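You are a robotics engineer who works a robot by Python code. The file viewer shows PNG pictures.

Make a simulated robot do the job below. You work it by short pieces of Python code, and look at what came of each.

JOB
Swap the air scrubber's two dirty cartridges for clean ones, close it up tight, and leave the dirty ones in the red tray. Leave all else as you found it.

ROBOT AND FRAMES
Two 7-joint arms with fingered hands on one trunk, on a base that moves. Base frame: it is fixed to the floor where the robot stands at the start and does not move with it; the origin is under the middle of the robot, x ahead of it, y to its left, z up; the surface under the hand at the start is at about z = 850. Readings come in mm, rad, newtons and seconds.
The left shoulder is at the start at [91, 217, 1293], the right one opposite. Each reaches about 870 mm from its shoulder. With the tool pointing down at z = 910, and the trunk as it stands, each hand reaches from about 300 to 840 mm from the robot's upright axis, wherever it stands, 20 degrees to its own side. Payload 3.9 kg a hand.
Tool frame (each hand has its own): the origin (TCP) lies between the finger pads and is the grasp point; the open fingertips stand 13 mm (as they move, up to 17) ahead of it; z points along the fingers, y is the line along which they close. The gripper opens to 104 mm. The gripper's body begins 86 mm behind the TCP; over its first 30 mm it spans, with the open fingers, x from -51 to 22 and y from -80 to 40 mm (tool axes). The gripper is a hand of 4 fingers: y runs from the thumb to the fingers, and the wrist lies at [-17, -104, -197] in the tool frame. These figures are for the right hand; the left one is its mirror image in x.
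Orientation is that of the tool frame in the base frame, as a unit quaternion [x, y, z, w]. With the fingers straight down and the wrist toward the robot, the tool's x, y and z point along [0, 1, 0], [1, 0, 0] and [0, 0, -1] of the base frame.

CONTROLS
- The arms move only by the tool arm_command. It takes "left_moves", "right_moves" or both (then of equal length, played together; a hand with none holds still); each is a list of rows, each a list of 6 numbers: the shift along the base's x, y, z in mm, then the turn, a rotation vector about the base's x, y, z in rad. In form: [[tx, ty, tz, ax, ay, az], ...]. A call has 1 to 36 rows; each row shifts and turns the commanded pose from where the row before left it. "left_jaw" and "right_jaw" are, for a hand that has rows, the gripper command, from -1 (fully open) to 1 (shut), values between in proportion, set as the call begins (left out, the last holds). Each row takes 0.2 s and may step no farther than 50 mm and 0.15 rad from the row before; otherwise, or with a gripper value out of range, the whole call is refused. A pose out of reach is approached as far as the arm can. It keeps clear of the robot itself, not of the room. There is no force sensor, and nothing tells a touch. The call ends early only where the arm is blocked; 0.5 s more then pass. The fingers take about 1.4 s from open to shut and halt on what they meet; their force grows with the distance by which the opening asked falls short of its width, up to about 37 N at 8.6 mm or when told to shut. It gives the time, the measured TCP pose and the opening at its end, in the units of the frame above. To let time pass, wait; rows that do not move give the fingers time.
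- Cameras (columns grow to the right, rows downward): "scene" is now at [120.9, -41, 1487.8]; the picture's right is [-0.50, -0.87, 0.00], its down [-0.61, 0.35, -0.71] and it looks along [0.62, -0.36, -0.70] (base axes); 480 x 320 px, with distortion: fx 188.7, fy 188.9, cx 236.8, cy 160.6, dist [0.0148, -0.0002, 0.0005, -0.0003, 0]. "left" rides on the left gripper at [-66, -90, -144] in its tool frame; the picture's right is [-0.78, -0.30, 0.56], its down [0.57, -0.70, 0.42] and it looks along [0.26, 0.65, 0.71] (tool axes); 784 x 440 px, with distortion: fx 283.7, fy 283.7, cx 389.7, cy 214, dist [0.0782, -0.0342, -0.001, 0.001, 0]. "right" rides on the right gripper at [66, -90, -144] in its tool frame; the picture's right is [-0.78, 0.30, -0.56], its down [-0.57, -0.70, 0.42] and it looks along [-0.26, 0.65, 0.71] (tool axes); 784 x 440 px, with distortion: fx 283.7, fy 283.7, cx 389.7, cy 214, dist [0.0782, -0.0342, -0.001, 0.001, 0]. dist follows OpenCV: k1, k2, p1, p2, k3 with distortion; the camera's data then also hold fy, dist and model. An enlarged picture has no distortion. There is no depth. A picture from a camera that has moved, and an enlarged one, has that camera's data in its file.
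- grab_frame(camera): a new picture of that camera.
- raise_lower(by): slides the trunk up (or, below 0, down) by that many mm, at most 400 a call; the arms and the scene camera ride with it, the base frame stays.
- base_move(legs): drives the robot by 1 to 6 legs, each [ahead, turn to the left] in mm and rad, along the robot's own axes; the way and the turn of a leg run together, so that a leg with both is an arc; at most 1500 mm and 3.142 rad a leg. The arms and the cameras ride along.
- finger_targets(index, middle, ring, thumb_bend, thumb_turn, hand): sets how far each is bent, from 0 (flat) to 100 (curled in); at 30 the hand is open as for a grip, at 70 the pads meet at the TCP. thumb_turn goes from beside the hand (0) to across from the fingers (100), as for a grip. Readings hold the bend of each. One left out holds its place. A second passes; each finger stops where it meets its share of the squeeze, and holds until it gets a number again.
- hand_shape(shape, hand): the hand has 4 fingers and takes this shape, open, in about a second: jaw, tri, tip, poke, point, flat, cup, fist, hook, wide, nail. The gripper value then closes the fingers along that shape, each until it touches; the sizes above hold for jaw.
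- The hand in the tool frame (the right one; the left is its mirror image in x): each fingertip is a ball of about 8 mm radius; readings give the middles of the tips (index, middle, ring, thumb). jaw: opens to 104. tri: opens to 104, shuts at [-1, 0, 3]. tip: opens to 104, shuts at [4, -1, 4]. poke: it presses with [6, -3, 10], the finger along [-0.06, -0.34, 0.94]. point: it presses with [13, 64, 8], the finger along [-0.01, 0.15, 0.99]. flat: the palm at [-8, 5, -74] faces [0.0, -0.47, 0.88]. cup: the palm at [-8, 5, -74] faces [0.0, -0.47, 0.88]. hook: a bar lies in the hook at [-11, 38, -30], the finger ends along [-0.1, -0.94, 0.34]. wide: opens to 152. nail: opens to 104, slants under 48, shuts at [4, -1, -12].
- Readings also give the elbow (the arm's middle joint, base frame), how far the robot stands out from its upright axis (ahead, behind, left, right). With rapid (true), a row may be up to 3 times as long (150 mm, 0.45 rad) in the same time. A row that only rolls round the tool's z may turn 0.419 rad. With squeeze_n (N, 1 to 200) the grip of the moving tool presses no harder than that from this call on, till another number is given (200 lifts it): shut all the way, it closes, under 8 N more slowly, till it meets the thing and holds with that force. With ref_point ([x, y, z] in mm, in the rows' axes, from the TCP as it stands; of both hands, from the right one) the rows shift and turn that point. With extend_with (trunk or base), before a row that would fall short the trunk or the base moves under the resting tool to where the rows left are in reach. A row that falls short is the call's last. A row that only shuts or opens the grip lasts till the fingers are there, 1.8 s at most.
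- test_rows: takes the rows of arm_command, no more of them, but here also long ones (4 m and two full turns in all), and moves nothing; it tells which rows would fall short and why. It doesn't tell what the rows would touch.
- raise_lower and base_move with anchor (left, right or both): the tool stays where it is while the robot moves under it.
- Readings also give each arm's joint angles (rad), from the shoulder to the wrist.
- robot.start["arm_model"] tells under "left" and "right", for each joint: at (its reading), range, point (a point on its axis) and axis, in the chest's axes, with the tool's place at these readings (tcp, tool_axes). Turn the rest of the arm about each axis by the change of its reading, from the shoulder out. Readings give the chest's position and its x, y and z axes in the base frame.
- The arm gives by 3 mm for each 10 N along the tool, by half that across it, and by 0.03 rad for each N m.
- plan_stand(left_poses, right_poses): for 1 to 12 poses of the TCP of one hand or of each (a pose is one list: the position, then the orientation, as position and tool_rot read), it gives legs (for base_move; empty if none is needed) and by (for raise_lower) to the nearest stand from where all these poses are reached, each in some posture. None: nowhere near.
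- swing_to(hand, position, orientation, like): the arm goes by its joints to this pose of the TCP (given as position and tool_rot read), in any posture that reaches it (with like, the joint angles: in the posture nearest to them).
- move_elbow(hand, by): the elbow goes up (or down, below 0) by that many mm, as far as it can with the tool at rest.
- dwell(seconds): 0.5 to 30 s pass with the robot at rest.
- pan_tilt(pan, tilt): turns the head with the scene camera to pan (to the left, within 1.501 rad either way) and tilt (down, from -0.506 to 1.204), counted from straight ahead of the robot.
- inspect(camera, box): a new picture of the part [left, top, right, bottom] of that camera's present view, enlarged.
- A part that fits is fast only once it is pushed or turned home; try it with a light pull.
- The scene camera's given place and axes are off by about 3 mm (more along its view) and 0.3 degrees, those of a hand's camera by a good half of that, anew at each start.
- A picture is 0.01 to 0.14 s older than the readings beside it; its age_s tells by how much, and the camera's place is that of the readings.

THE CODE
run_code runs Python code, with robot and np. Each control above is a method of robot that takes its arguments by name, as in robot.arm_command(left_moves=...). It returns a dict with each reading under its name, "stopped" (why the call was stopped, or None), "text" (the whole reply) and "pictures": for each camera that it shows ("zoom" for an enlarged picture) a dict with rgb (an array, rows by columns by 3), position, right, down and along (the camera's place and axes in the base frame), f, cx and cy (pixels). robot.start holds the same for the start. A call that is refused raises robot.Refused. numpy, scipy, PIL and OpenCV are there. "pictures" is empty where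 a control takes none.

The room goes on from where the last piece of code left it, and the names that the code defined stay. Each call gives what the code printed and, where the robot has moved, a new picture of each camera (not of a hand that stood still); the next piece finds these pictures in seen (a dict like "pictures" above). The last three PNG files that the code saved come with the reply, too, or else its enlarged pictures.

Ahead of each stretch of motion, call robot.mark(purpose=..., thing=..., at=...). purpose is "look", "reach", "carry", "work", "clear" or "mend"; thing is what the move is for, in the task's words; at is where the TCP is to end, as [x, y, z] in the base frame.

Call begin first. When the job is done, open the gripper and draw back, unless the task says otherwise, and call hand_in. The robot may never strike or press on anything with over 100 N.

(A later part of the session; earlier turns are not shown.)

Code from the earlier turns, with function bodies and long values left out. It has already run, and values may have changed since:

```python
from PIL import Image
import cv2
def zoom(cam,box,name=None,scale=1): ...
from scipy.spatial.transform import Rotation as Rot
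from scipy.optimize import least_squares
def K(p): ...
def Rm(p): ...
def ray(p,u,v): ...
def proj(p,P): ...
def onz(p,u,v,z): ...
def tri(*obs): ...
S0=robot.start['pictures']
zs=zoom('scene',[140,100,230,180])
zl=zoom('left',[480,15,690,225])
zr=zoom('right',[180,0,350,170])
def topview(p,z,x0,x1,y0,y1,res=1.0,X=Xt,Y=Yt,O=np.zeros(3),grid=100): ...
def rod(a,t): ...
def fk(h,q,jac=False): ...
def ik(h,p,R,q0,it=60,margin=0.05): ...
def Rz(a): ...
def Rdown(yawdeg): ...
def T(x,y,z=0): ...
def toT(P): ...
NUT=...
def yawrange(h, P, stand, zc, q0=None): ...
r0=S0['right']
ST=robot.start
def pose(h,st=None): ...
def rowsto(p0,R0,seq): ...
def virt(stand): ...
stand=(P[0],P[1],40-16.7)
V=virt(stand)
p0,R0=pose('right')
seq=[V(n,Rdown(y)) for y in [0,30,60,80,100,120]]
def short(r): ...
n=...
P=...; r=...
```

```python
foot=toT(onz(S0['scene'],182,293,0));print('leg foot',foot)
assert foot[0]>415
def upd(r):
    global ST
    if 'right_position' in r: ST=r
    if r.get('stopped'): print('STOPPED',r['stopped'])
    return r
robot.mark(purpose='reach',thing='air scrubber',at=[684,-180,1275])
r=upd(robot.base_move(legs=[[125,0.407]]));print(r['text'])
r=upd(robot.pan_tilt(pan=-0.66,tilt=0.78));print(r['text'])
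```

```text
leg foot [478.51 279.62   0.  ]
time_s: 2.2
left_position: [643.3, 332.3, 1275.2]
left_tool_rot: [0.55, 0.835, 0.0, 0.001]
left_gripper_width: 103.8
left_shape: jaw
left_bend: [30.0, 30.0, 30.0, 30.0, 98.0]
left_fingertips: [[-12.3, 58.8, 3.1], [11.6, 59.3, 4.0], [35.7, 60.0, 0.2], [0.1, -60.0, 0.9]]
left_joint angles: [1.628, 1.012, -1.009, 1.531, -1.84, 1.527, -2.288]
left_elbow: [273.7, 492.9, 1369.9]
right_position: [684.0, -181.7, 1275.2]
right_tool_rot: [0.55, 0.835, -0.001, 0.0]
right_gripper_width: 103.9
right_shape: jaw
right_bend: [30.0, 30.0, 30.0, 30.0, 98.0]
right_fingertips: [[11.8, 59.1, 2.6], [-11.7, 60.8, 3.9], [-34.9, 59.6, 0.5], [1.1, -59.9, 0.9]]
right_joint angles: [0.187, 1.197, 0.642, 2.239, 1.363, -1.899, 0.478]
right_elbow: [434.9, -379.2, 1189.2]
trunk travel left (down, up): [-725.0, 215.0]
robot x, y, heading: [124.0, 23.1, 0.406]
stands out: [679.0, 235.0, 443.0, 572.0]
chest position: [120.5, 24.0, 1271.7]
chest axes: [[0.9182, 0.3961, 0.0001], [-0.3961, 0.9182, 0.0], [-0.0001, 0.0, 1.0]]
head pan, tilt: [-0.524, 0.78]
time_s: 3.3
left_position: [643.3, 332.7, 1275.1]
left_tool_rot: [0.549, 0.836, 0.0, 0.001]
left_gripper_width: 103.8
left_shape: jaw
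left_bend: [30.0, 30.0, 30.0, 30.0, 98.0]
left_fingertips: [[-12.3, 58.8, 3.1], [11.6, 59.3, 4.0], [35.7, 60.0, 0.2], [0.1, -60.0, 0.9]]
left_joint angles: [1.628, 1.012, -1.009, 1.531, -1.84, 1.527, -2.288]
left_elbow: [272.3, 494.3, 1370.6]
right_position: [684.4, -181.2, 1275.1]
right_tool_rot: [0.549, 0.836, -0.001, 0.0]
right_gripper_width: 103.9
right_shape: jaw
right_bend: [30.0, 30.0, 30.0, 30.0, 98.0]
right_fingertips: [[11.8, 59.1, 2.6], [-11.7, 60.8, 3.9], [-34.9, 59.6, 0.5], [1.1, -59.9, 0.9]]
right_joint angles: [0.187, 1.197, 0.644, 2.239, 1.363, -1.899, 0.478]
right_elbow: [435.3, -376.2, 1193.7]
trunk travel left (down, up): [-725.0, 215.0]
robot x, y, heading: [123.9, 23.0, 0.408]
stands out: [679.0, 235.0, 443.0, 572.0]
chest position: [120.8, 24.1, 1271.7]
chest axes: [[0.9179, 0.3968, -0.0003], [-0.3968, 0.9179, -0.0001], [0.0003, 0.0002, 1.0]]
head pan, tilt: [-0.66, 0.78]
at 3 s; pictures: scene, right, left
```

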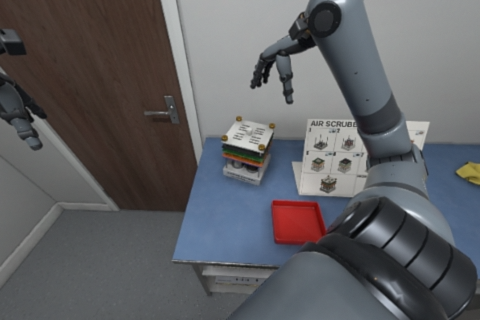

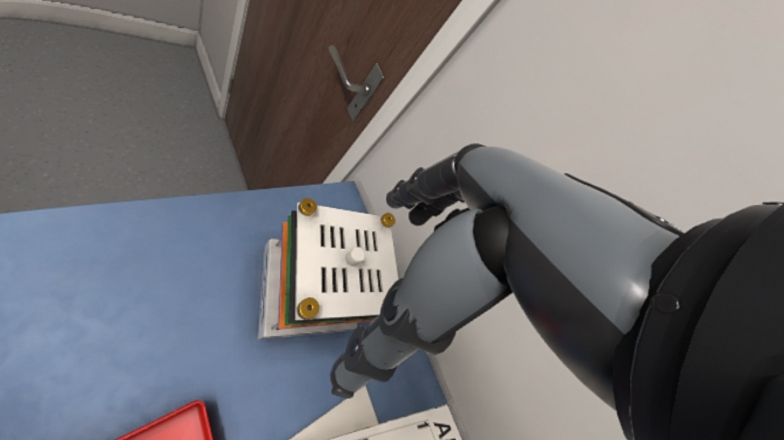

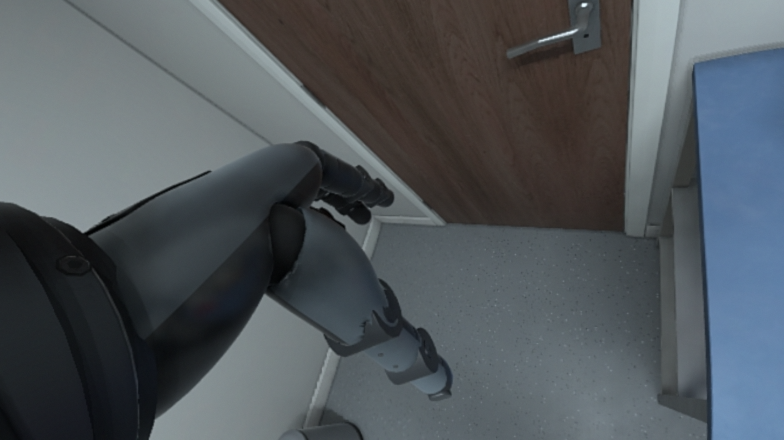

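```python
def zoomq(cam,box):
    return robot.inspect(camera=cam,box=[int(round(b)) for b in box])['pictures']['zoom']
def look(cam,P,half,cur=None):
    cur=cur or robot.grab_frame(camera=cam)['pictures'][cam]
    H,W=cur['rgb'].shape[:2]
    pts=np.array(P)+half*np.array([[a,b,c] for a in(-1,1) for b in(-1,1) for c in (-.5,.5)])
    uv=proj(cur,pts);lo=uv.min(0);hi=uv.max(0)
    box=[max(0,lo[0]),max(0,lo[1]),min(W,hi[0]),min(H,hi[1])]
    if box[2]-box[0]<8 or box[3]-box[1]<8: return None
    z=zoomq(cam,box);z['cam']=cam
    return z
EX=np.array([1.,0,0]);EY=np.array([0,1.,0])
def patch(p,P,half,res,X=EX,Y=EY):
    n=int(round(2*half/res));s=(np.arange(n)-(n-1)/2)*res
    PP=np.array(P)+(-s[:,None,None])*X+(-s[None,:,None])*Y
    uv=proj(p,PP.reshape(-1,3)).reshape(n,n,2).astype(np.float32)
    return cv2.remap(np.ascontiguousarray(p['rgb']),uv[...,0],uv[...,1],cv2.INTER_CUBIC)
def drawc(im,res,radii,c=(0,0),col=(255,0,0)):
    n=im.shape[0];im=im.copy()
    for r in radii: cv2.circle(im,(int(((n-1)/2-c[1]/res)*16),int(((n-1)/2-c[0]/res)*16)),int(r/res*16),col,1,cv2.LINE_AA,4)
    return im
def save(im,name='a.png'): Image.fromarray(im).save(name)
def grid(ims,nc):
    h=max(i.shape[0] for i in ims);w=max(i.shape[1] for i in ims);nr=-(-len(ims)//nc)
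    out=np.zeros((nr*h,nc*w,3),np.uint8)
    for k,i in enumerate(ims): out[k//nc*h:k//nc*h+i.shape[0],k%nc*w:k%nc*w+i.shape[1]]=i
    return out
Z1={(c,k):look(c,NUT[k],30,seen[c]) for c in('scene','right') for k in NUT}
views=[[zs]*4,[zl]*4,[zr]*4,[Z1['scene',k] for k in NUT],[Z1['right',k] for k in NUT]]
ims=[drawc(patch(v[i],NUT[k],25,0.2),0.2,[4,15]) for v in views for i,k in enumerate(NUT)]
save(grid(ims,4))
```

```text
at 3 s; pictures: a.png
```

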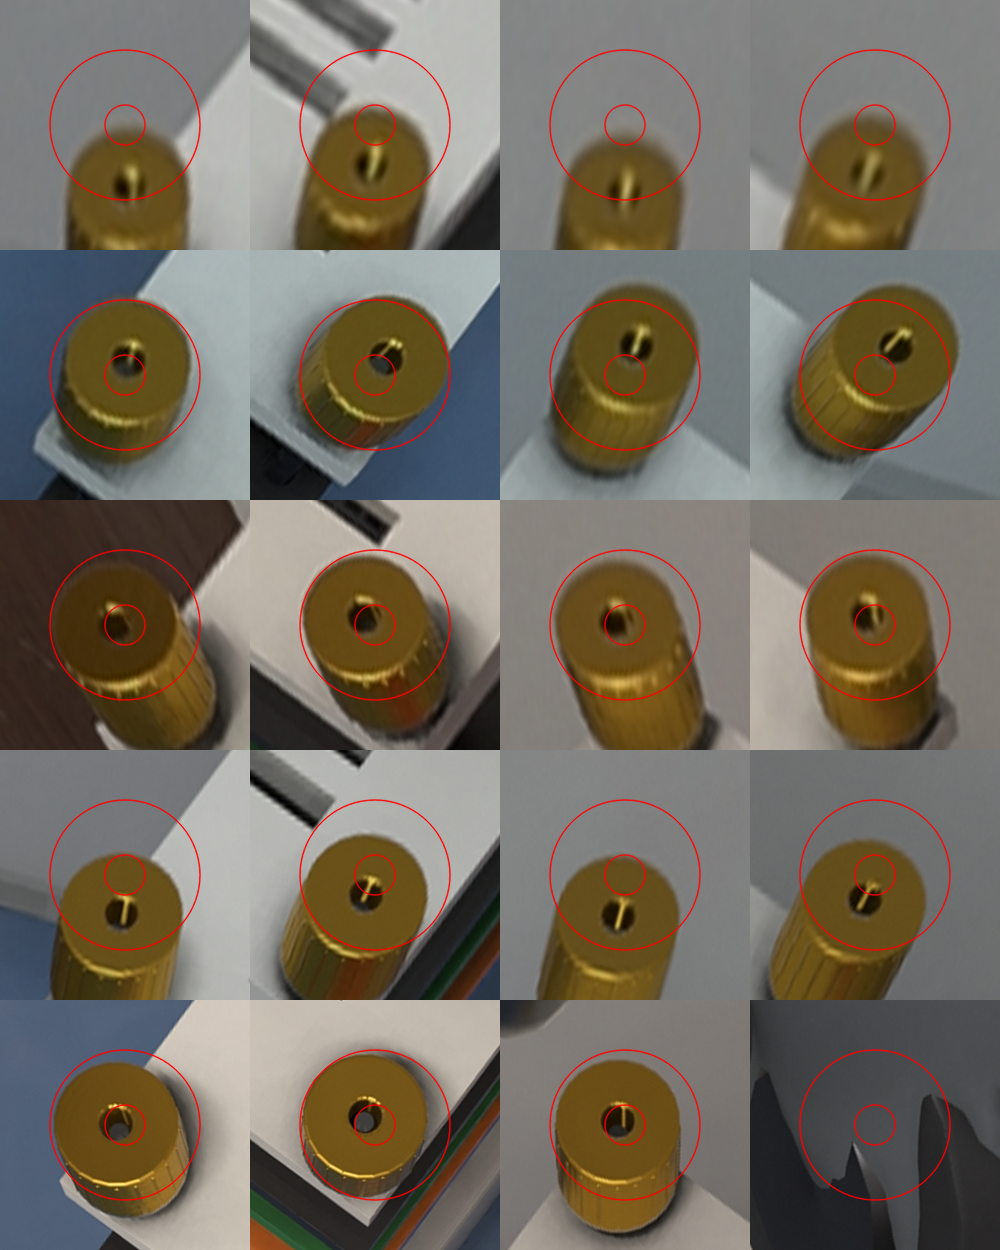

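```python
OBS=[]  # (cam, view id, pic, name, uv)
def pobs(cam,vid,p,name,P,uv,half=25,res=0.2,X=EX,Y=EY):
    n=int(round(2*half/res));Q=np.array(P)-(uv[1]-(n-1)/2)*res*X-(uv[0]-(n-1)/2)*res*Y
    OBS.append((cam,vid,{k:v for k,v in p.items() if k!='rgb'},name,proj(p,Q)[0]))
px=[[(129,187),(121,166),(124,192),(117,173)],[(128,108),(137,107),(136,95),(146,96)],[(115,122),(114,117),(116,120),(117,117)],[(121,163),(117,144),(118,165),(115,149)],[(116,123),(114,115),(118,120),None]]
for vi,(cam,v,pp) in enumerate(zip(['scene','left','right','scene','right'],views,px)):
    for i,k in enumerate(NUT):
        if pp[i]: pobs(cam,vi,v[i],k,NUT[k],pp[i])
CAL={c:np.zeros(6) for c in('scene','left','right')}
def cor(p,cam,c=None):
    c=CAL[cam] if c is None else c
    R=Rm(p);q=dict(p);q['position']=np.array(p['position'])+R.T@c[:3]
    R2=Rot.from_rotvec(c[3:]).as_matrix()@R;q['right'],q['down'],q['along']=R2;return q
SG={'FL':(-1,1),'FR':(-1,-1),'BL':(1,1),'BR':(1,-1)}
def sq(x,k): return np.array([x[0],x[1],x[4]])+Rz(x[2])@np.array([SG[k][0]*x[3],SG[k][1]*x[3],0])
def bundle(extra={},verbose=True,fixed=None):
    vids=sorted({o[1] for o in OBS},key=str);names=list(extra)
    cams=['scene','left','right']
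    def unpack(x): return x[:5],{c:x[5+6*i:11+6*i] for i,c in enumerate(cams)},{v:x[23+6*i:29+6*i] for i,v in enumerate(vids)},{n:x[23+6*len(vids)+3*i:26+6*len(vids)+3*i] for i,n in enumerate(names)}
    def f(x):
        s,C,Vv,E=unpack(x);r=[]
        for cam,vid,p,name,uv in OBS:
            if name not in SG and name not in E: continue
            q=cor(p,cam,C[cam]+Vv[vid]);P=sq(s,name) if name in SG else E[name]
            o,d=ray(q,*uv);e=Rm(q)@np.cross(P-o,d);r+=list(e/(0.5 if cam=='scene' else 0.2))
        for c in cams:
            k=1 if c=='scene' else .6
            r+=list(C[c]/(k*np.array([3,3,5,.005,.005,.005])))
        for v in vids: r+=list(Vv[v]/np.array([.3,.3,.3,.001,.001,.001]))
        if fixed: r+=list(fixed(s,E))
        return np.array(r)
    x0=np.r_[817,-172,np.radians(-37),72,1061,np.zeros(18+6*len(vids)),np.array([extra[n] for n in names]).ravel()]
    so=least_squares(f,x0,x_scale='jac');s,C,Vv,E=unpack(so.x)
    sd=np.sqrt(np.diag(np.linalg.inv(so.jac.T@so.jac)))
    if verbose:
        print('sq',s[:2],np.degrees(s[2]),s[3:],'sd',sd[:5],'cost',so.cost,len(so.fun))
        for c in cams: print(c,C[c][:3],np.degrees(C[c][3:]))
    return s,C,Vv,E
s,C,Vv,E=bundle();CAL.update(C)
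for k in SG: print(k,sq(s,k))
sc=cor(seen['scene'],'scene');s0=cor(S0['scene'],'scene')
print('board TL',toT(tri((s0,229.5,103),(cor(S0['right'],'right'),377,130),(sc,307,119))[0]))
print('table BL',toT(tri((cor(S0['left'],'left'),449,145),(cor(seen['left'],'left'),693,66),(cor(seen['right'],'right'),356,181))[0]))
print('base bottom',tri((cor(zl,'left'),527,411),(cor(zr,'right'),441/1.5,644/1.5),(cor(zs,'scene'),307,286)))
print('lid FR',tri((cor(zl,'left'),546,258),(cor(zr,'right'),514/1.5,381/1.5),(cor(zs,'scene'),281,151)))
```

```text
sq [ 818.66 -170.54] -36.67643215462937 [  71.95 1060.92] sd [2.39 1.5  0.   0.26 2.29] cost 5.669324334435351 105
scene [-0.94 -2.48 -4.17] [-0.13  0.18 -0.23]
left [0.68 1.31 4.19] [ 0.02 -0.05 -0.08]
right [ 0.79 -0.42 -1.48] [ 0.03 -0.    0.05]
FL [ 803.93  -69.86 1060.92]
FR [ 717.98 -185.27 1060.92]
BL [ 919.35 -155.81 1060.92]
BR [ 833.39 -271.22 1060.92]
board TL [ 843.68 -139.53 1110.39]
table BL [1067.78  303.84  840.55]
base bottom (array([ 701.4 , -188.67,  854.05]), array([0.79, 0.96, 0.19]))
lid FR (array([ 701.6 , -187.84, 1045.69]), array([1.58, 0.54, 1.98]))
at 3 s; pictures: none, as the robot has not moved
```

```python
NUT={k:sq(s,k) for k in SG}
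SC=np.array([s[0],s[1],0]);SYAW=np.degrees(s[2])
CMD={h:pose(h) for h in('left','right')}
def mkrows(p0,R0,way,vmax=40,wmax=0.14,ease=True,n=None,blend=0):
    """way: list of (p,R). smooth timing along a poly-line with rounded corners"""
    ps=[p0]+[np.array(w[0],float) for w in way];Rs=[R0]+[w[1] for w in way]
    P=[p0];Q=[np.zeros(3)];segR=[]
    # dense path in (position, cumulative index)
    dense=[];
    for i in range(len(way)):
        rv=Rot.from_matrix(Rs[i+1]@Rs[i].T).as_rotvec()
        L=max(np.linalg.norm(ps[i+1]-ps[i])/vmax,np.linalg.norm(rv)/wmax,1e-6);segR.append((rv,L))
    cum=np.r_[0,np.cumsum([x[1] for x in segR])];tot=cum[-1]
    def at(u):
        u=min(max(u,0),tot);i=min(np.searchsorted(cum,u,side='right')-1,len(way)-1);f=(u-cum[i])/segR[i][1]
        return ps[i]+(ps[i+1]-ps[i])*f,Rot.from_rotvec(segR[i][0]*f).as_matrix()@Rs[i]
    if n is None:
        n=1
        while True:
            w=wts(n,ease)
            if w.max()*tot<=1.0001:break
            n+=1
    us=np.cumsum(wts(n,ease))*tot;seq=[]
    for u in us:
        p,R=at(u)
        b=min(blend,u,tot-u)
        if b>0: p=np.mean([at(u+d)[0] for d in np.linspace(-b,b,9)],0)
        seq.append((p,R))
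    return rowsto(p0,R0,seq)
def wts(n,ease):
    w=np.ones(n)
    if ease and n>=3:
        w[0]=.5;w[-1]=.4
        if n>=7: w[-1]=.25;w[-2]=.65;w[0]=.35;w[1]=.75
    return w/w.sum()
def apply(h,rows):
    p,R=CMD[h]
    for r in rows: p=p+np.array(r[:3]);R=Rot.from_rotvec(r[3:]).as_matrix()@R
    CMD[h]=(p,R)
def yawof(R): return np.degrees(np.arctan2(R[1,1],R[0,1]))
def rep(h='right'):
    p,R=pose(h);c,Rc=CMD[h]
    print(f"t={ST['time_s']} {h} p={p} yaw={yawof(R):.1f} err={p-c} rot={np.degrees(Rot.from_matrix(R@Rc.T).as_rotvec())} w={ST[h+'_gripper_width']} elbow={ST[h+'_elbow']}")
def send(right=None,left=None,quiet=False,**kw):
    n=max(len(right or []),len(left or []));Z=[0.]*6
    if right: right=right+[Z]*(n-len(right))
    if left: left=left+[Z]*(n-len(left))
    for i in range(0,n,36):
        a={}
        if right:a['right_moves']=right[i:i+36]
        if left:a['left_moves']=left[i:i+36]
        r=upd(robot.arm_command(**a,**kw))
        if right:apply('right',right[i:i+36])
        if left:apply('left',left[i:i+36])
        if r.get('stopped') or 'short' in r['text']:
            print(r['text']);raise RuntimeError('stopped')
    if not quiet:
        if right:rep('right')
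        if left:rep('left')
    return r
def go(way,h='right',vmax=40,wmax=.14,blend=0,ease=True,quiet=False,**kw):
    rows=mkrows(*CMD[h],way,vmax,wmax,ease,blend=blend)
    return send(**{h:rows},quiet=quiet,**kw)
def test(way,h='right'):
    return short(robot.test_rows(**{h+'_moves':rowsto(*CMD[h],way)}))
# observer pose
camL=np.array([-66,-90,-144.]);pl=seen['left']
def observer(cpos,target,uv,R0):
    dt=pose('left')[1].T@ray(pl,*uv)[1]
    d=(target-cpos)/np.linalg.norm(target-cpos)
    best=None
    for yw in range(-90,60,5):
        Ra=Rdown(yw);a=Ra@dt;ax=np.cross(a,d);R=rod(ax/np.linalg.norm(ax),np.arccos(a@d))@Ra
        c=Rot.from_matrix(R@R0.T).magnitude()
        if best is None or c<best[0]:best=(c,R)
    R=best[1];return cpos-R@camL,R
pO,RO=observer(T(545,430,1210),SC+[0,0,1010],(560,190),CMD['left'][1])
print(toT(pO),RO,np.degrees(Rot.from_matrix(RO@CMD['left'][1].T).magnitude()),test([(pO,RO)],'left'))
n=NUT['FR']
print(test([(n+[0,0,50],Rdown(-100)),(n,Rdown(-100))]+[(n,Rdown(y)) for y in range(-80,181,20)]+[(n,Rdown(y)) for y in range(160,-101,-20)]))
```

```text
[ 642.37  375.13 1066.12] [[ 0.06  0.99 -0.11]
 [ 0.63 -0.13 -0.77]
 [-0.78 -0.02 -0.63]] 58.56104184517943 left hand would fall short: row 1 (row 1: joint 7 at its end (1 is at the shoulder); short by 6.0 mm and 0.017 rad; another posture of the arm reaches
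every row is in reach
at 3 s; pictures: scene
```

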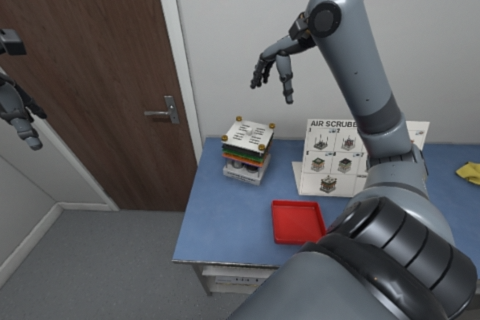

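```python
def observer2(cpos,target,uv,yw):
    dt=pose('left')[1].T@ray(pl,*uv)[1]
    d=(target-cpos)/np.linalg.norm(target-cpos)
    Ra=Rdown(yw);a=Ra@dt;ax=np.cross(a,d);R=rod(ax/np.linalg.norm(ax),np.arccos(a@d))@Ra
    return cpos-R@camL,R
for yw in(-70,-55,-40,-25,-10):
    p,R=observer2(T(545,430,1210),SC+[0,0,1010],(560,190),yw)
    print(yw,toT(p),round(np.degrees(Rot.from_matrix(R@CMD['left'][1].T).magnitude())),R[:,2],test([(p,R)],'left')[:110])
```

```text
-70 [ 711.97  380.84 1156.17] 88 [ 0.37 -0.5  -0.78] left hand would fall short: row 1 (row 1: joint 7 at its end (1 is at the shoulder); short by 113.0 mm and 0.6
-55 [ 707.12  386.41 1139.22] 80 [ 0.29 -0.53 -0.8 ] left hand would fall short: row 1 (row 1: joint 7 at its end (1 is at the shoulder); short by 108.0 mm and 0.5
-40 [ 699.81  389.69 1122.81] 74 [ 0.2  -0.56 -0.8 ] left hand would fall short: row 1 (row 1: joint 7 at its end (1 is at the shoulder); short by 99.0 mm and 0.48
-25 [ 690.19  390.66 1107.22] 68 [ 0.12 -0.6  -0.79] left hand would fall short: row 1 (row 1: joint 7 at its end (1 is at the shoulder); short by 88.0 mm and 0.40
-10 [ 678.34  389.21 1092.75] 64 [ 0.04 -0.64 -0.76] left hand would fall short: row 1 (row 1: joint 7 at its end (1 is at the shoulder); short by 72.0 mm and 0.29
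at 3 s; pictures: scene
```

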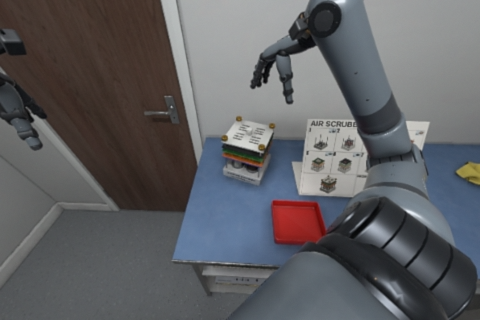

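```python
for uv in[(560,190),(600,150),(640,200),(540,120)]:
  for yw in(10,25,40,55):
    p,R=observer2(T(545,430,1210),SC+[0,0,1010],uv,yw)
    print(uv,yw,toT(p),round(np.degrees(Rot.from_matrix(R@CMD['left'][1].T).magnitude())),R[:,2],test([(p,R)],'left')[:110])
```

```text
(560, 190) 10 [ 659.16  383.14 1075.97] 59 [-0.05 -0.71 -0.7 ] left hand would fall short: row 1 (row 1: joint 7 at its end (1 is at the shoulder); short by 40.0 mm and 0.15
(560, 190) 25 [ 642.37  375.13 1066.12] 59 [-0.11 -0.77 -0.63] left hand would fall short: row 1 (row 1: joint 7 at its end (1 is at the shoulder); short by 6.0 mm and 0.017
(560, 190) 40 [ 623.81  363.8  1059.67] 60 [-0.15 -0.83 -0.54] every row is in reach
(560, 190) 55 [ 604.16  348.96 1057.93] 65 [-0.17 -0.88 -0.43] every row is in reach
(600, 150) 10 [ 651.94  403.42 1064.92] 53 [-0.05 -0.61 -0.79] left hand would fall short: row 1 (row 1: joint 7 at its end (1 is at the shoulder); short by 32.0 mm and 0.10
(600, 150) 25 [ 633.72  394.34 1054.92] 52 [-0.13 -0.67 -0.73] every row is in reach
(600, 150) 40 [ 613.76  382.   1048.26] 53 [-0.19 -0.73 -0.65] every row is in reach
(600, 150) 55 [ 592.49  366.07 1046.14] 57 [-0.24 -0.8  -0.55] every row is in reach
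(640, 200) 10 [ 662.49  410.24 1072.17] 51 [ 0.07 -0.67 -0.73] left hand would fall short: row 1 (row 1: joint 7 at its end (1 is at the shoulder); short by 8.0 mm and 0.035
(640, 200) 25 [ 643.5   402.15 1059.29] 50 [ 0.   -0.72 -0.69] every row is in reach
(640, 200) 40 [ 622.67  390.59 1049.98] 52 [-0.06 -0.77 -0.63] every row is in reach
(640, 200) 55 [ 600.54  375.4  1045.3 ] 56 [-0.1  -0.83 -0.55] every row is in reach
(540, 120) 10 [ 641.09  389.25 1060.67] 59 [-0.18 -0.56 -0.81] left hand would fall short: row 1 (row 1: joint 7 at its end (1 is at the shoulder); short by 62.0 mm and 0.22
(540, 120) 25 [ 623.98  379.3  1053.85] 58 [-0.25 -0.63 -0.74] left hand would fall short: row 1 (row 1: joint 7 at its end (1 is at the shoulder); short by 36.0 mm and 0.14
(540, 120) 40 [ 605.26  366.19 1050.35] 59 [-0.32 -0.7  -0.64] every row is in reach
(540, 120) 55 [ 585.38  349.47 1051.65] 63 [-0.37 -0.78 -0.51] every row is in reach
at 3 s; pictures: scene
```

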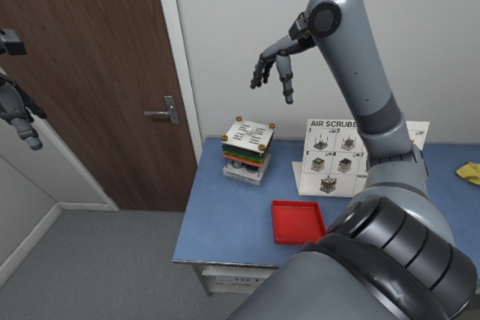

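```python
pO,RO=observer2(T(545,430,1210),SC+[0,0,1010],(600,150),25)
n=NUT['FR']
robot.mark(purpose='reach',thing='front right nut',at=[float(n[0]),float(n[1]),1061])
r=upd(robot.hand_shape(shape='tri',hand='right'));print(r['right_fingertips'],r['right_bend'])
rr=mkrows(*CMD['right'],[(n+[0,0,38],Rdown(-100))])
ll=mkrows(*CMD['left'],[(pO,RO)],n=len(rr))
r=send(right=rr,left=ll,right_jaw=0.1)
print(r['text'])
```

```text
[[11.8, 59.1, 2.6], [-11.7, 60.8, 3.9], [-29.6, -7.2, -47.7], [1.1, -59.9, 0.9]] [30.0, 30.0, 92.0, 30.0, 98.0]
t=8.3 right p=[ 714.1 -185.4 1099.4] yaw=-100.2 err=[-3.88 -0.13  0.48] rot=[-0.24 -0.09 -0.21] w=45.6 elbow=[464.9, -270.9, 1447.4]
t=8.3 left p=[ 719.7  196.4 1055.2] yaw=-7.3 err=[-0.61  0.8   0.28] rot=[ 0.47 -0.08 -0.  ] w=103.8 elbow=[310.2, 423.2, 1139.8]
time_s: 8.3
left_position: [719.7, 196.4, 1055.2]
left_tool_rot: [0.693, 0.623, -0.288, 0.22]
left_gripper_width: 103.8
left_shape: jaw
left_bend: [30.0, 30.0, 30.0, 30.0, 98.0]
left_fingertips: [[-12.3, 58.8, 3.1], [11.6, 59.3, 4.0], [35.7, 60.0, 0.2], [0.1, -60.0, 0.9]]
left_joint angles: [0.929, 0.443, -0.637, 1.089, -1.607, 1.044, -3.016]
left_elbow: [310.2, 423.2, 1139.8]
right_position: [714.1, -185.4, 1099.4]
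right_tool_rot: [0.996, -0.089, 0.001, 0.002]
right_gripper_width: 45.6
right_shape: tri
right_bend: [53.0, 52.0, 95.0, 54.0, 100.0]
right_fingertips: [[10.1, 30.9, 4.7], [-10.9, 31.0, 3.5], [-29.9, -6.8, -54.1], [-0.9, -32.6, 2.8]]
right_joint angles: [-0.789, 2.47, 0.583, 1.892, 1.895, -1.606, 2.747]
right_elbow: [464.9, -270.9, 1447.4]
left joints allow a turn about the tool's z of: [0.0, -1.745]
right joints allow a turn about the tool's z of: [0.349, -5.585]
trunk travel left (down, up): [-725.0, 215.0]
robot x, y, heading: [123.7, 22.9, 0.408]
stands out: [707.0, 235.0, 369.0, 488.0]
chest position: [120.7, 23.6, 1272.0]
chest axes: [[0.918, 0.3967, -0.0002], [-0.3967, 0.918, 0.0003], [0.0003, -0.0002, 1.0]]
head pan, tilt: [-0.66, 0.78]
at 8 s; pictures: scene, right, left
```

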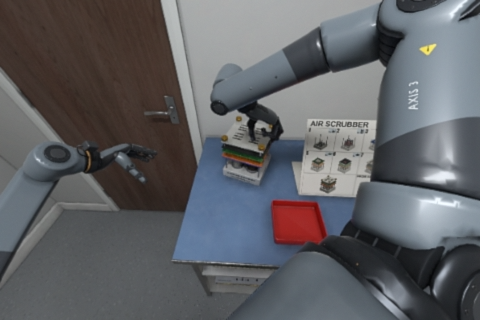

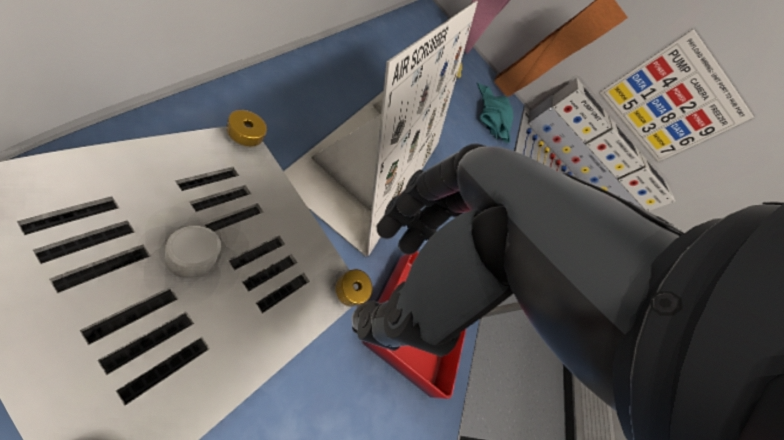

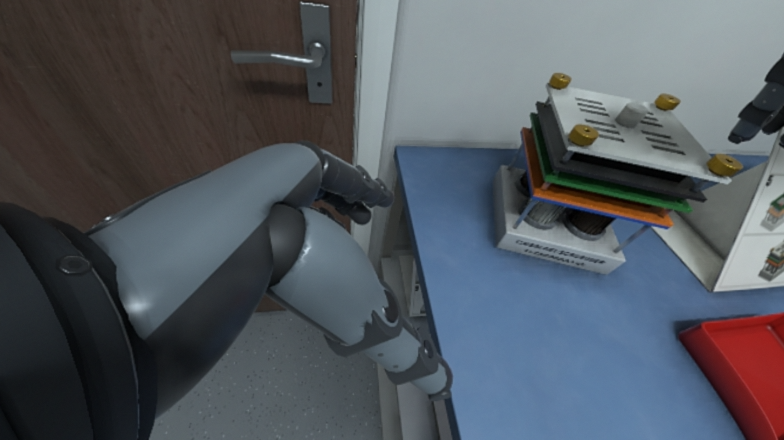

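```python
g=robot.grab_frame(camera='right');print(g['text'])
print(robot.test_rows(right_moves=[[0,0,0,0,0,0]])['text'])
def tips(h='right',st=None):
    st=st or ST;p,R=pose(h,st);return p+np.array(st[h+'_fingertips'])@R.T
print(tips())
Z2={(c,k):look(c,NUT[k],22,seen[c]) for c in('left','right') for k in NUT if (c=='left' or k in('FR','BR'))}
ims=[drawc(patch(cor(Z2[c,k],c),NUT[k],25,0.2),0.2,[3.4,12.5]) for (c,k) in Z2]
print(list(Z2));save(grid(ims,4))
save(Z2['left','FR']['rgb'],'b.png');save(Z2['right','FR']['rgb'],'c.png')
```

```text
taken
every row is in reach
right fingertips at the last pose, as now bent (base frame): [[720.0, -218.0, 1095.0], [699.0, -214.0, 1095.0], [687.0, -173.0, 1153.0], [721.0, -154.0, 1096.0]]
[[ 718.57 -217.62 1094.84]
 [ 697.88 -213.99 1095.99]
 [ 685.79 -173.18 1153.4 ]
 [ 719.   -153.17 1096.47]]
[('left', 'FL'), ('left', 'FR'), ('left', 'BL'), ('left', 'BR'), ('right', 'FR'), ('right', 'BR')]
at 8 s; pictures: scene, a.png, b.png, c.png
```

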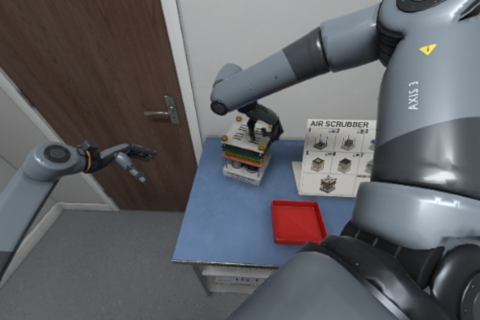

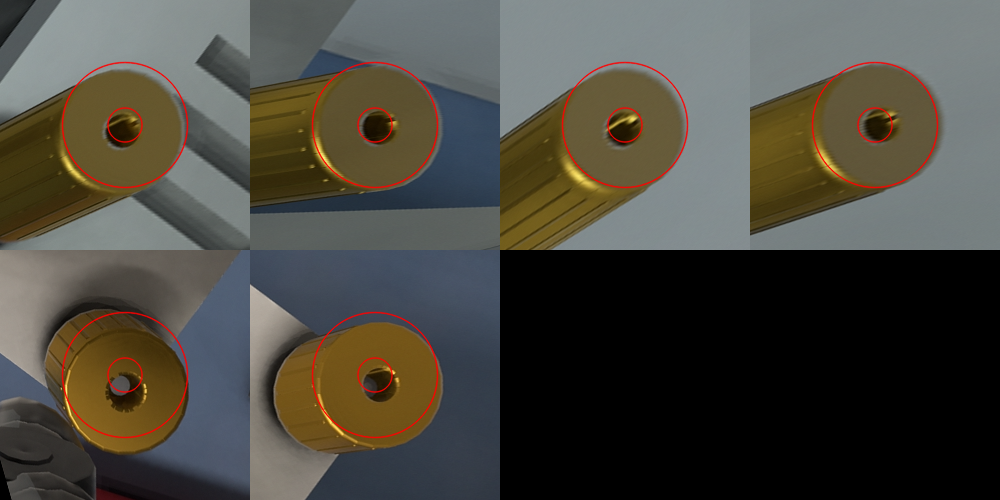

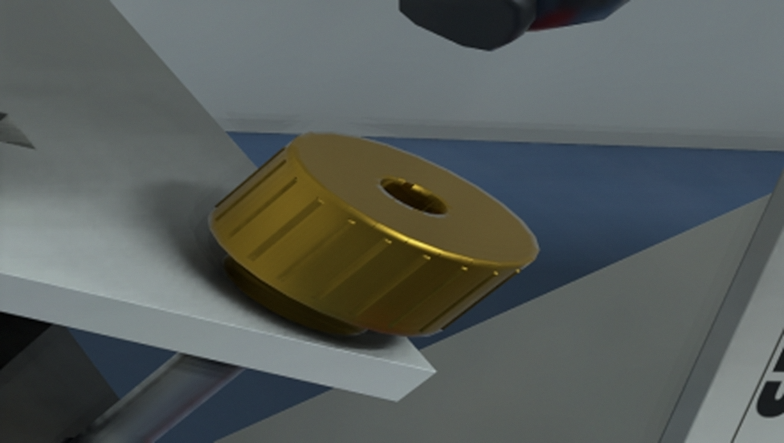

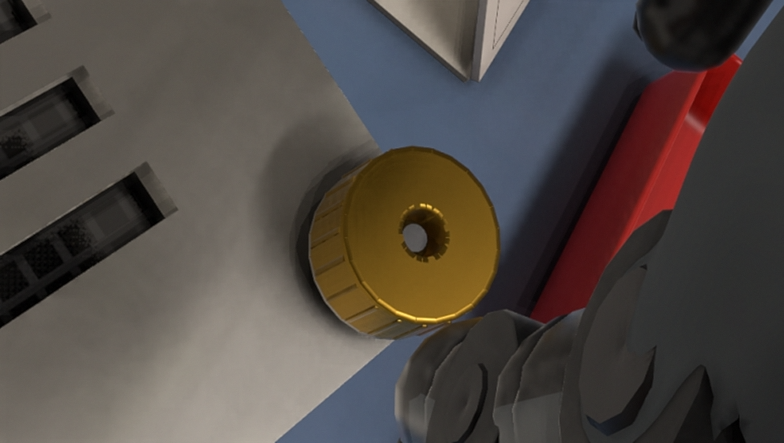

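```python
def pobs2(cam,vid,p,name,P,uv,half=25,res=0.2,X=EX,Y=EY):
    n=int(round(2*half/res));Q=np.array(P)-(uv[1]-(n-1)/2)*res*X-(uv[0]-(n-1)/2)*res*Y
    OBS.append((cam,vid,{k:v for k,v in p.items() if k!='rgb'},name,proj(cor(p,cam),Q)[0]))
for (c,k),uv in zip(Z2,[(123,129),(128,127),(124,128),(128,125),(126,141),(130,135)]):
    pobs2(c,c+'2',Z2[c,k],k,NUT[k],uv)
s,C,Vv,E=bundle();CAL.update(C)
NUT={k:sq(s,k) for k in SG};print(NUT);print(Vv)
def circ(P,r,n=60):
    a=np.linspace(0,2*np.pi,n);return np.array(P)+r*np.c_[np.cos(a),np.sin(a),0*a]
def poly(im,p,pts,col=(255,0,0),sc=1,closed=False):
    uv=(proj(p,pts)+.5)*sc-.5;cv2.polylines(im,[np.round(uv*16).astype(np.int32)],closed,col,1,cv2.LINE_AA,4)
out=[]
for c,v in(('left','left2'),('right','right2')):
    p=cor(Z2[c,'FR'],c,CAL[c]+Vv[v]);im=p['rgb'].copy()
    for dz,r in[(0,12),(0,3.4),(-10,12),(-14,9)]: poly(im,p,circ(NUT['FR']+[0,0,dz],r))
    out.append(im)
save(grid(out,1))
```

```text
sq [ 817.09 -169.85] -36.65193850350833 [  71.74 1061.27] sd [0.43 0.41 0.   0.13 0.93] cost 9.218194589433928 135
scene [-0.96 -2.16 -3.73] [-0.11  0.2  -0.22]
left [1.13 1.37 3.88] [ 0.06 -0.02 -0.14]
right [-0.91  0.03 -0.96] [-0.01 -0.02  0.05]
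{'FL': array([ 802.36,  -69.46, 1061.27]), 'FR': array([ 716.71, -184.58, 1061.27]), 'BL': array([ 917.48, -155.11, 1061.27]), 'BR': array([ 831.82, -270.23, 1061.27])}
{0: array([-0.08, -0.01, -0.02,  0.  ,  0.  ,  0.  ]), 1: array([ 0.01,  0.16,  0.05,  0.  , -0.  , -0.  ]), 2: array([ 0.13, -0.1 , -0.03, -0.  , -0.  , -0.  ]), 3: array([ 0.07, -0.01,  0.01, -0.  , -0.  , -0.  ]), 4: array([-0.03,  0.03, -0.13, -0.  ,  0.  ,  0.  ]), 'left2': array([ 0.02, -0.12, -0.01, -0.  , -0.  , -0.  ]), 'right2': array([-0.12,  0.07,  0.15,  0.  ,  0.  ,  0.  ])}
at 8 s; pictures: a.png
```

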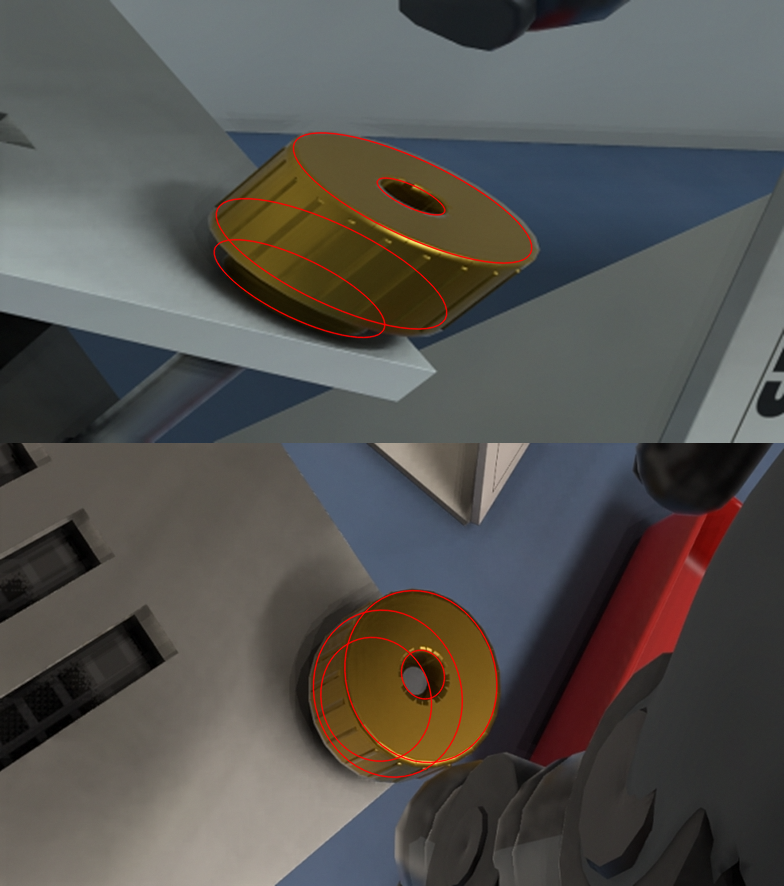

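```python
SC=np.array([s[0],s[1],0]);SYAW=np.degrees(s[2])
CMD['right']=pose('right')
OFF=np.array([-0.5,0.7,0])
def nutpose(n,yaw,z,off=None):
    R=Rdown(yaw);p=np.array([n[0],n[1],z])-R@(OFF if off is None else off);return p,R
n=NUT['FR']
r=go([nutpose(n,-100,1061.8)],vmax=14)
print(tips(),r['right_fingertips'])
def shot(P,half,cams=('left','right'),name='a.png',over=None,nc=1):
    out=[];Z={}
    for c in cams:
        z=look(c,P,half)
        if z is None: continue
        Z[c]=z;im=z['rgb'].copy()
        if over:
            for pts in over: poly(im,cor(z,c),pts)
        out.append(im)
    save(grid(out,nc),name);return Z
Z=shot(n,40)
```

```text
t=9.5 right p=[ 719.  -184.1 1061. ] yaw=-99.5 err=[ 1.68 -0.13 -0.8 ] rot=[0.01 0.11 0.48] w=45.6 elbow=[476.4, -257.4, 1437.6]
[[ 723.84 -216.24 1056.29]
 [ 703.12 -212.87 1057.53]
 [ 690.74 -172.46 1115.16]
 [ 723.5  -151.8  1058.2 ]] [[10.1, 30.9, 4.7], [-10.9, 31.0, 3.5], [-29.9, -6.8, -54.1], [-0.9, -32.6, 2.8]]
at 10 s; pictures: scene, right, a.png
```

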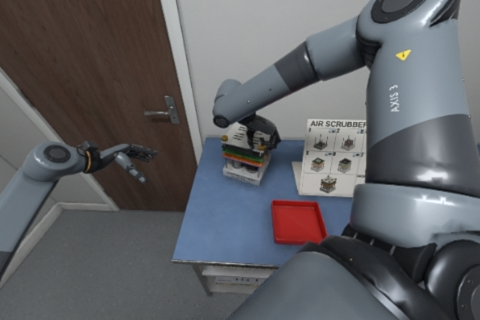

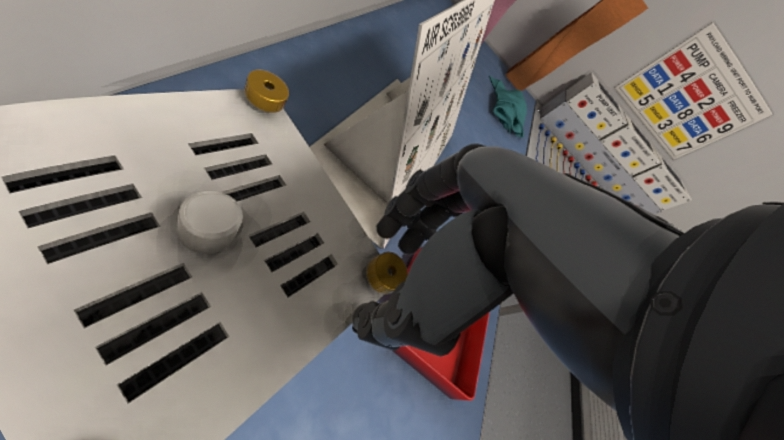

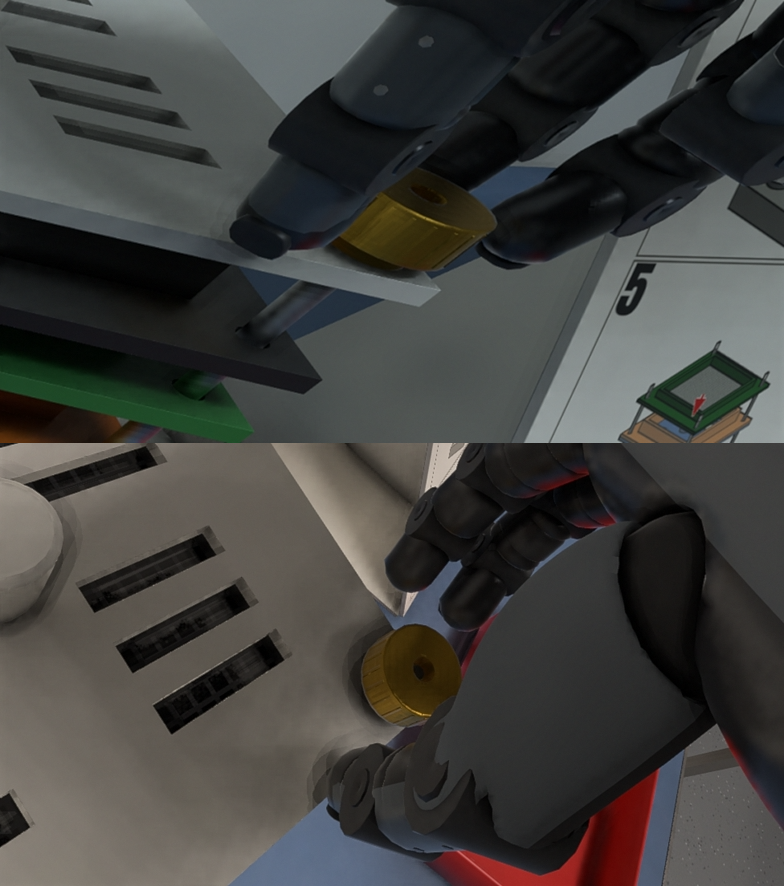

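```python
def rebase(h='right',a=1.0):
    p,R=pose(h);c,Rc=CMD[h]
    CMD[h]=(c+a*(p-c),Rot.from_rotvec(a*Rot.from_matrix(R@Rc.T).as_rotvec()).as_matrix()@Rc)
rebase(a=0.9)
ZR=[0.]*6
r=send(right=rowsto(*CMD['right'],[nutpose(n,-100,1061.5)])+[ZR]*4,right_jaw=1,squeeze_n=20)
def gripcentre(st=None):
    t=np.array((st or ST)['right_fingertips'])[[0,1,3]]
    A=2*(t[1:,:2]-t[0,:2]);b=(t[1:,:2]**2).sum(1)-(t[0,:2]**2).sum();c=np.linalg.solve(A,b)
    return c,np.linalg.norm(t[0,:2]-c),t[:,2]
print(r['text']);print(gripcentre())
Z=shot(n,30)
```

```text
t=11.0 right p=[ 716.1 -184.6 1061.6] yaw=-100.1 err=[-1.22 -0.63  0.1 ] rot=[ 0.12  0.1  -0.1 ] w=19.8 elbow=[478.2, -258.9, 1438.6]
time_s: 11.0
left_position: [719.3, 196.6, 1055.1]
left_tool_rot: [0.693, 0.625, -0.288, 0.218]
left_gripper_width: 103.8
left_shape: jaw
left_bend: [30.0, 30.0, 30.0, 30.0, 98.0]
left_fingertips: [[-12.3, 58.8, 3.1], [11.6, 59.3, 4.0], [35.7, 60.0, 0.2], [0.1, -60.0, 0.9]]
left_joint angles: [0.929, 0.445, -0.641, 1.089, -1.606, 1.044, -3.016]
left_elbow: [313.0, 419.6, 1141.3]
right_position: [716.1, -184.6, 1061.6]
right_tool_rot: [0.996, -0.088, -0.001, -0.001]
right_gripper_width: 19.8
right_shape: tri
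right_bend: [63.0, 62.0, 95.0, 62.0, 100.0]
right_fingertips: [[8.1, 18.0, 5.0], [-10.4, 16.8, 4.1], [-29.9, -6.8, -54.1], [-0.6, -18.2, 3.1]]
right_joint angles: [-0.881, 2.517, 0.579, 1.88, 1.883, -1.508, 2.775]
right_elbow: [478.2, -258.9, 1438.6]
right joints allow a turn about the tool's z of: [0.349, -5.76]
trunk travel left (down, up): [-725.0, 215.0]
robot x, y, heading: [123.7, 22.9, 0.408]
stands out: [707.0, 235.0, 370.0, 481.0]
chest position: [120.4, 23.8, 1272.0]
chest axes: [[0.918, 0.3966, -0.0001], [-0.3966, 0.918, 0.0001], [0.0001, 0.0, 1.0]]
head pan, tilt: [-0.66, 0.78]
(array([-0.07,  0.82]), np.float64(19.026403017389992), array([5. , 4.1, 3.1]))
at 11 s; pictures: scene, right, a.png
```

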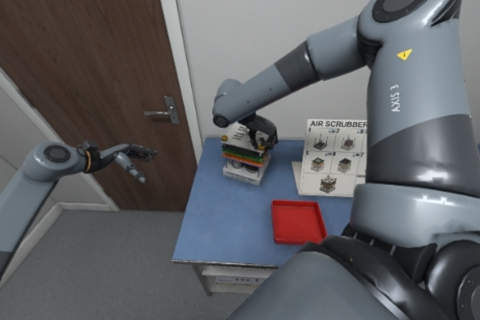

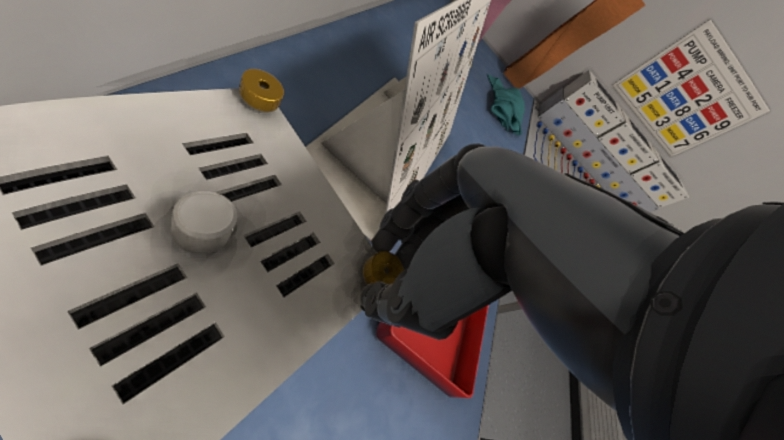

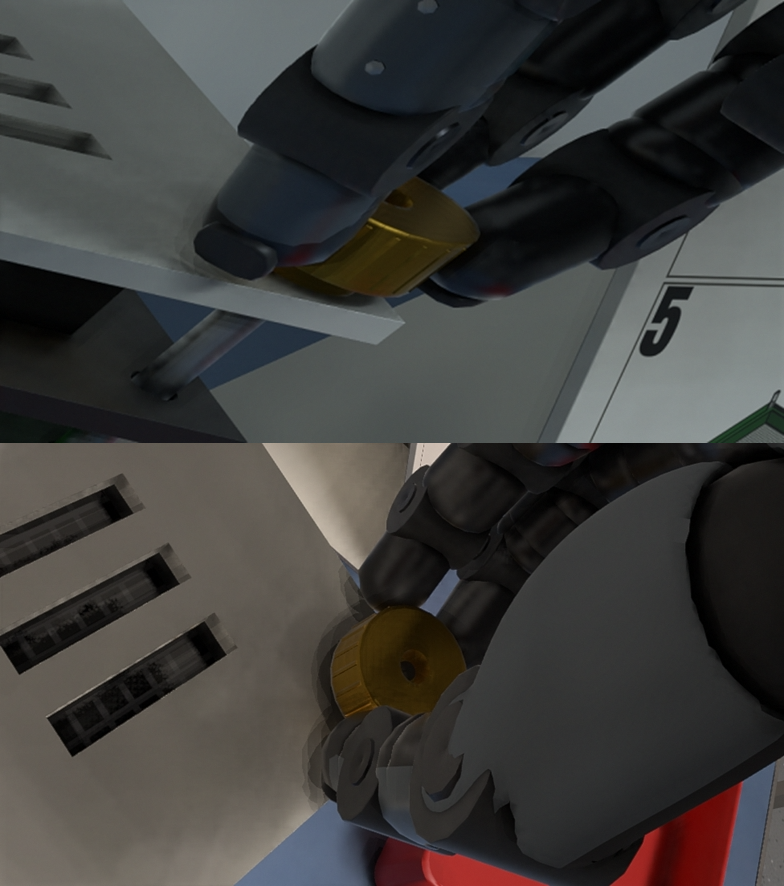

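```python
OFF=np.array([-0.3,0.8,0])
def turnrows(n,y0,y1,z0,z1,wmax=0.14,off=None):
    tot=abs(np.radians(y1-y0));k=1
    while wts(k,True).max()*tot>wmax:k+=1
    us=np.cumsum(wts(k,True))
    return rowsto(*CMD['right'],[nutpose(n,y0+(y1-y0)*u,z0+(z1-z0)*u,off) for u in us])
ref0=look('left',SC+[0,0,980],130)
robot.mark(purpose='work',thing='front right nut',at=[float(n[0]),float(n[1]),1062.5])
r=send(right=turnrows(n,-100,-10,1061.5,1062.5))
print(r['right_fingertips'],gripcentre(),r['right_joint angles'])
Z=shot(n,30,over=[circ(n,12.3),circ(n,3.4)])
ref1=look('left',SC+[0,0,980],130)
save(grid([ref0['rgb'],ref1['rgb']],1),'b.png')
```

```text
t=14.1 right p=[ 714.1 -183.1 1063. ] yaw=-10.3 err=[-1.87  1.04  0.5 ] rot=[-0.13  0.34 -0.3 ] w=15.2 elbow=[364.1, -425.0, 1296.4]
[[7.3, 15.8, 3.1], [-10.8, 14.7, 3.5], [-30.5, -4.5, -65.0], [-0.6, -16.2, 2.7]] (array([-0.87,  0.84]), np.float64(17.045115693355626), array([3.1, 3.5, 2.7])) [-0.625, 1.607, 0.389, 2.33, 0.843, -1.183, 1.388]
at 14 s; pictures: scene, right, a.png, b.png
```

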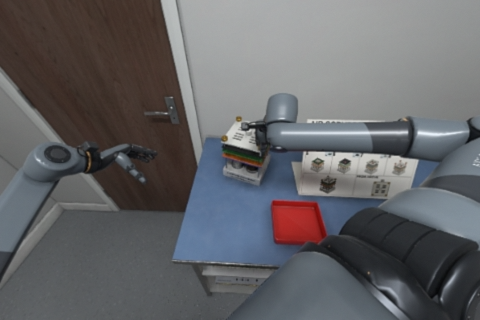

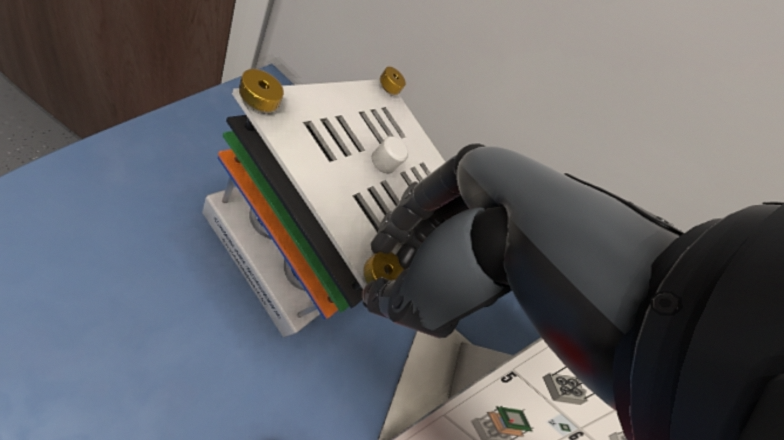

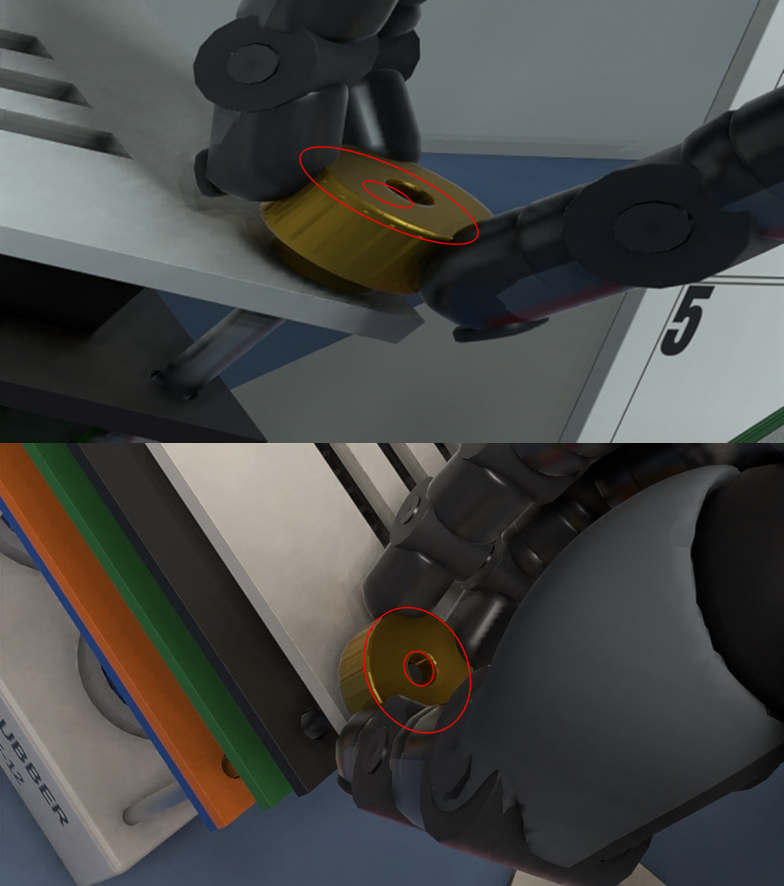

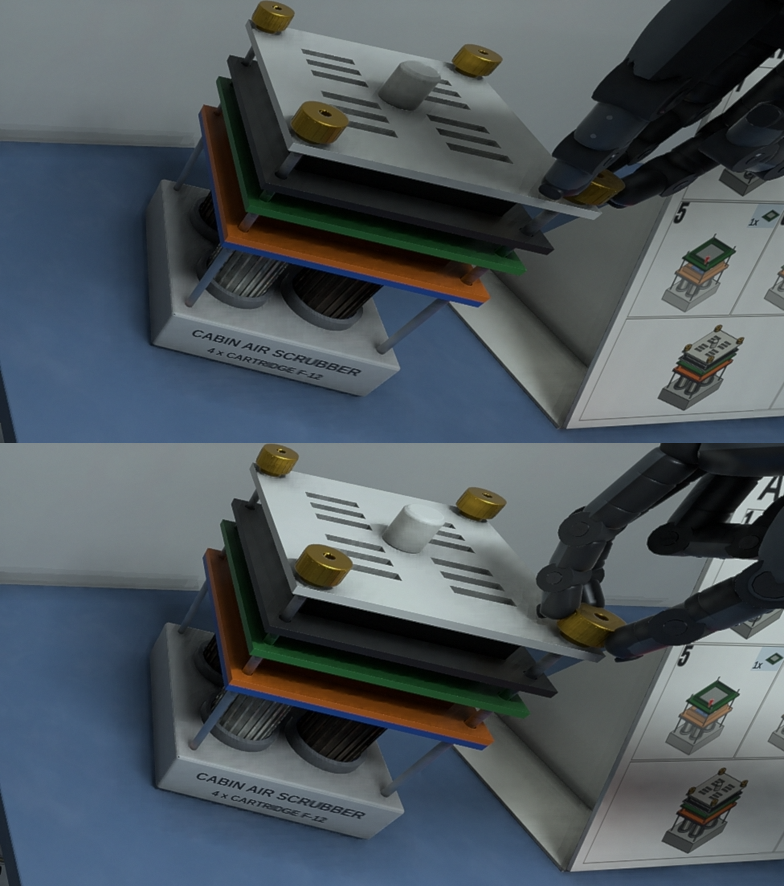

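```python
EZ=np.array([0,0,1.])
def side(p,cam,P,half=22,res=0.1,lines=()):
    q=cor(p,cam);d=np.array(P)-q['position'];d[2]=0;d/=np.linalg.norm(d)
    Y=np.cross(EZ,d);im=patch(q,P,half,res,X=EZ,Y=Y);n=im.shape[0]
    for dz in lines:
        r=int(round((n-1)/2-dz/res));cv2.line(im,(0,r),(n,r),(255,0,0),1)
    return im
a=side(Z2['left','FR'],'left',n-[0,0,6],lines=[6]);b=side(look('left',n,22),'left',n-[0,0,6],lines=[6])
save(grid([a,b],2))
```

```text
at 14 s; pictures: a.png
```

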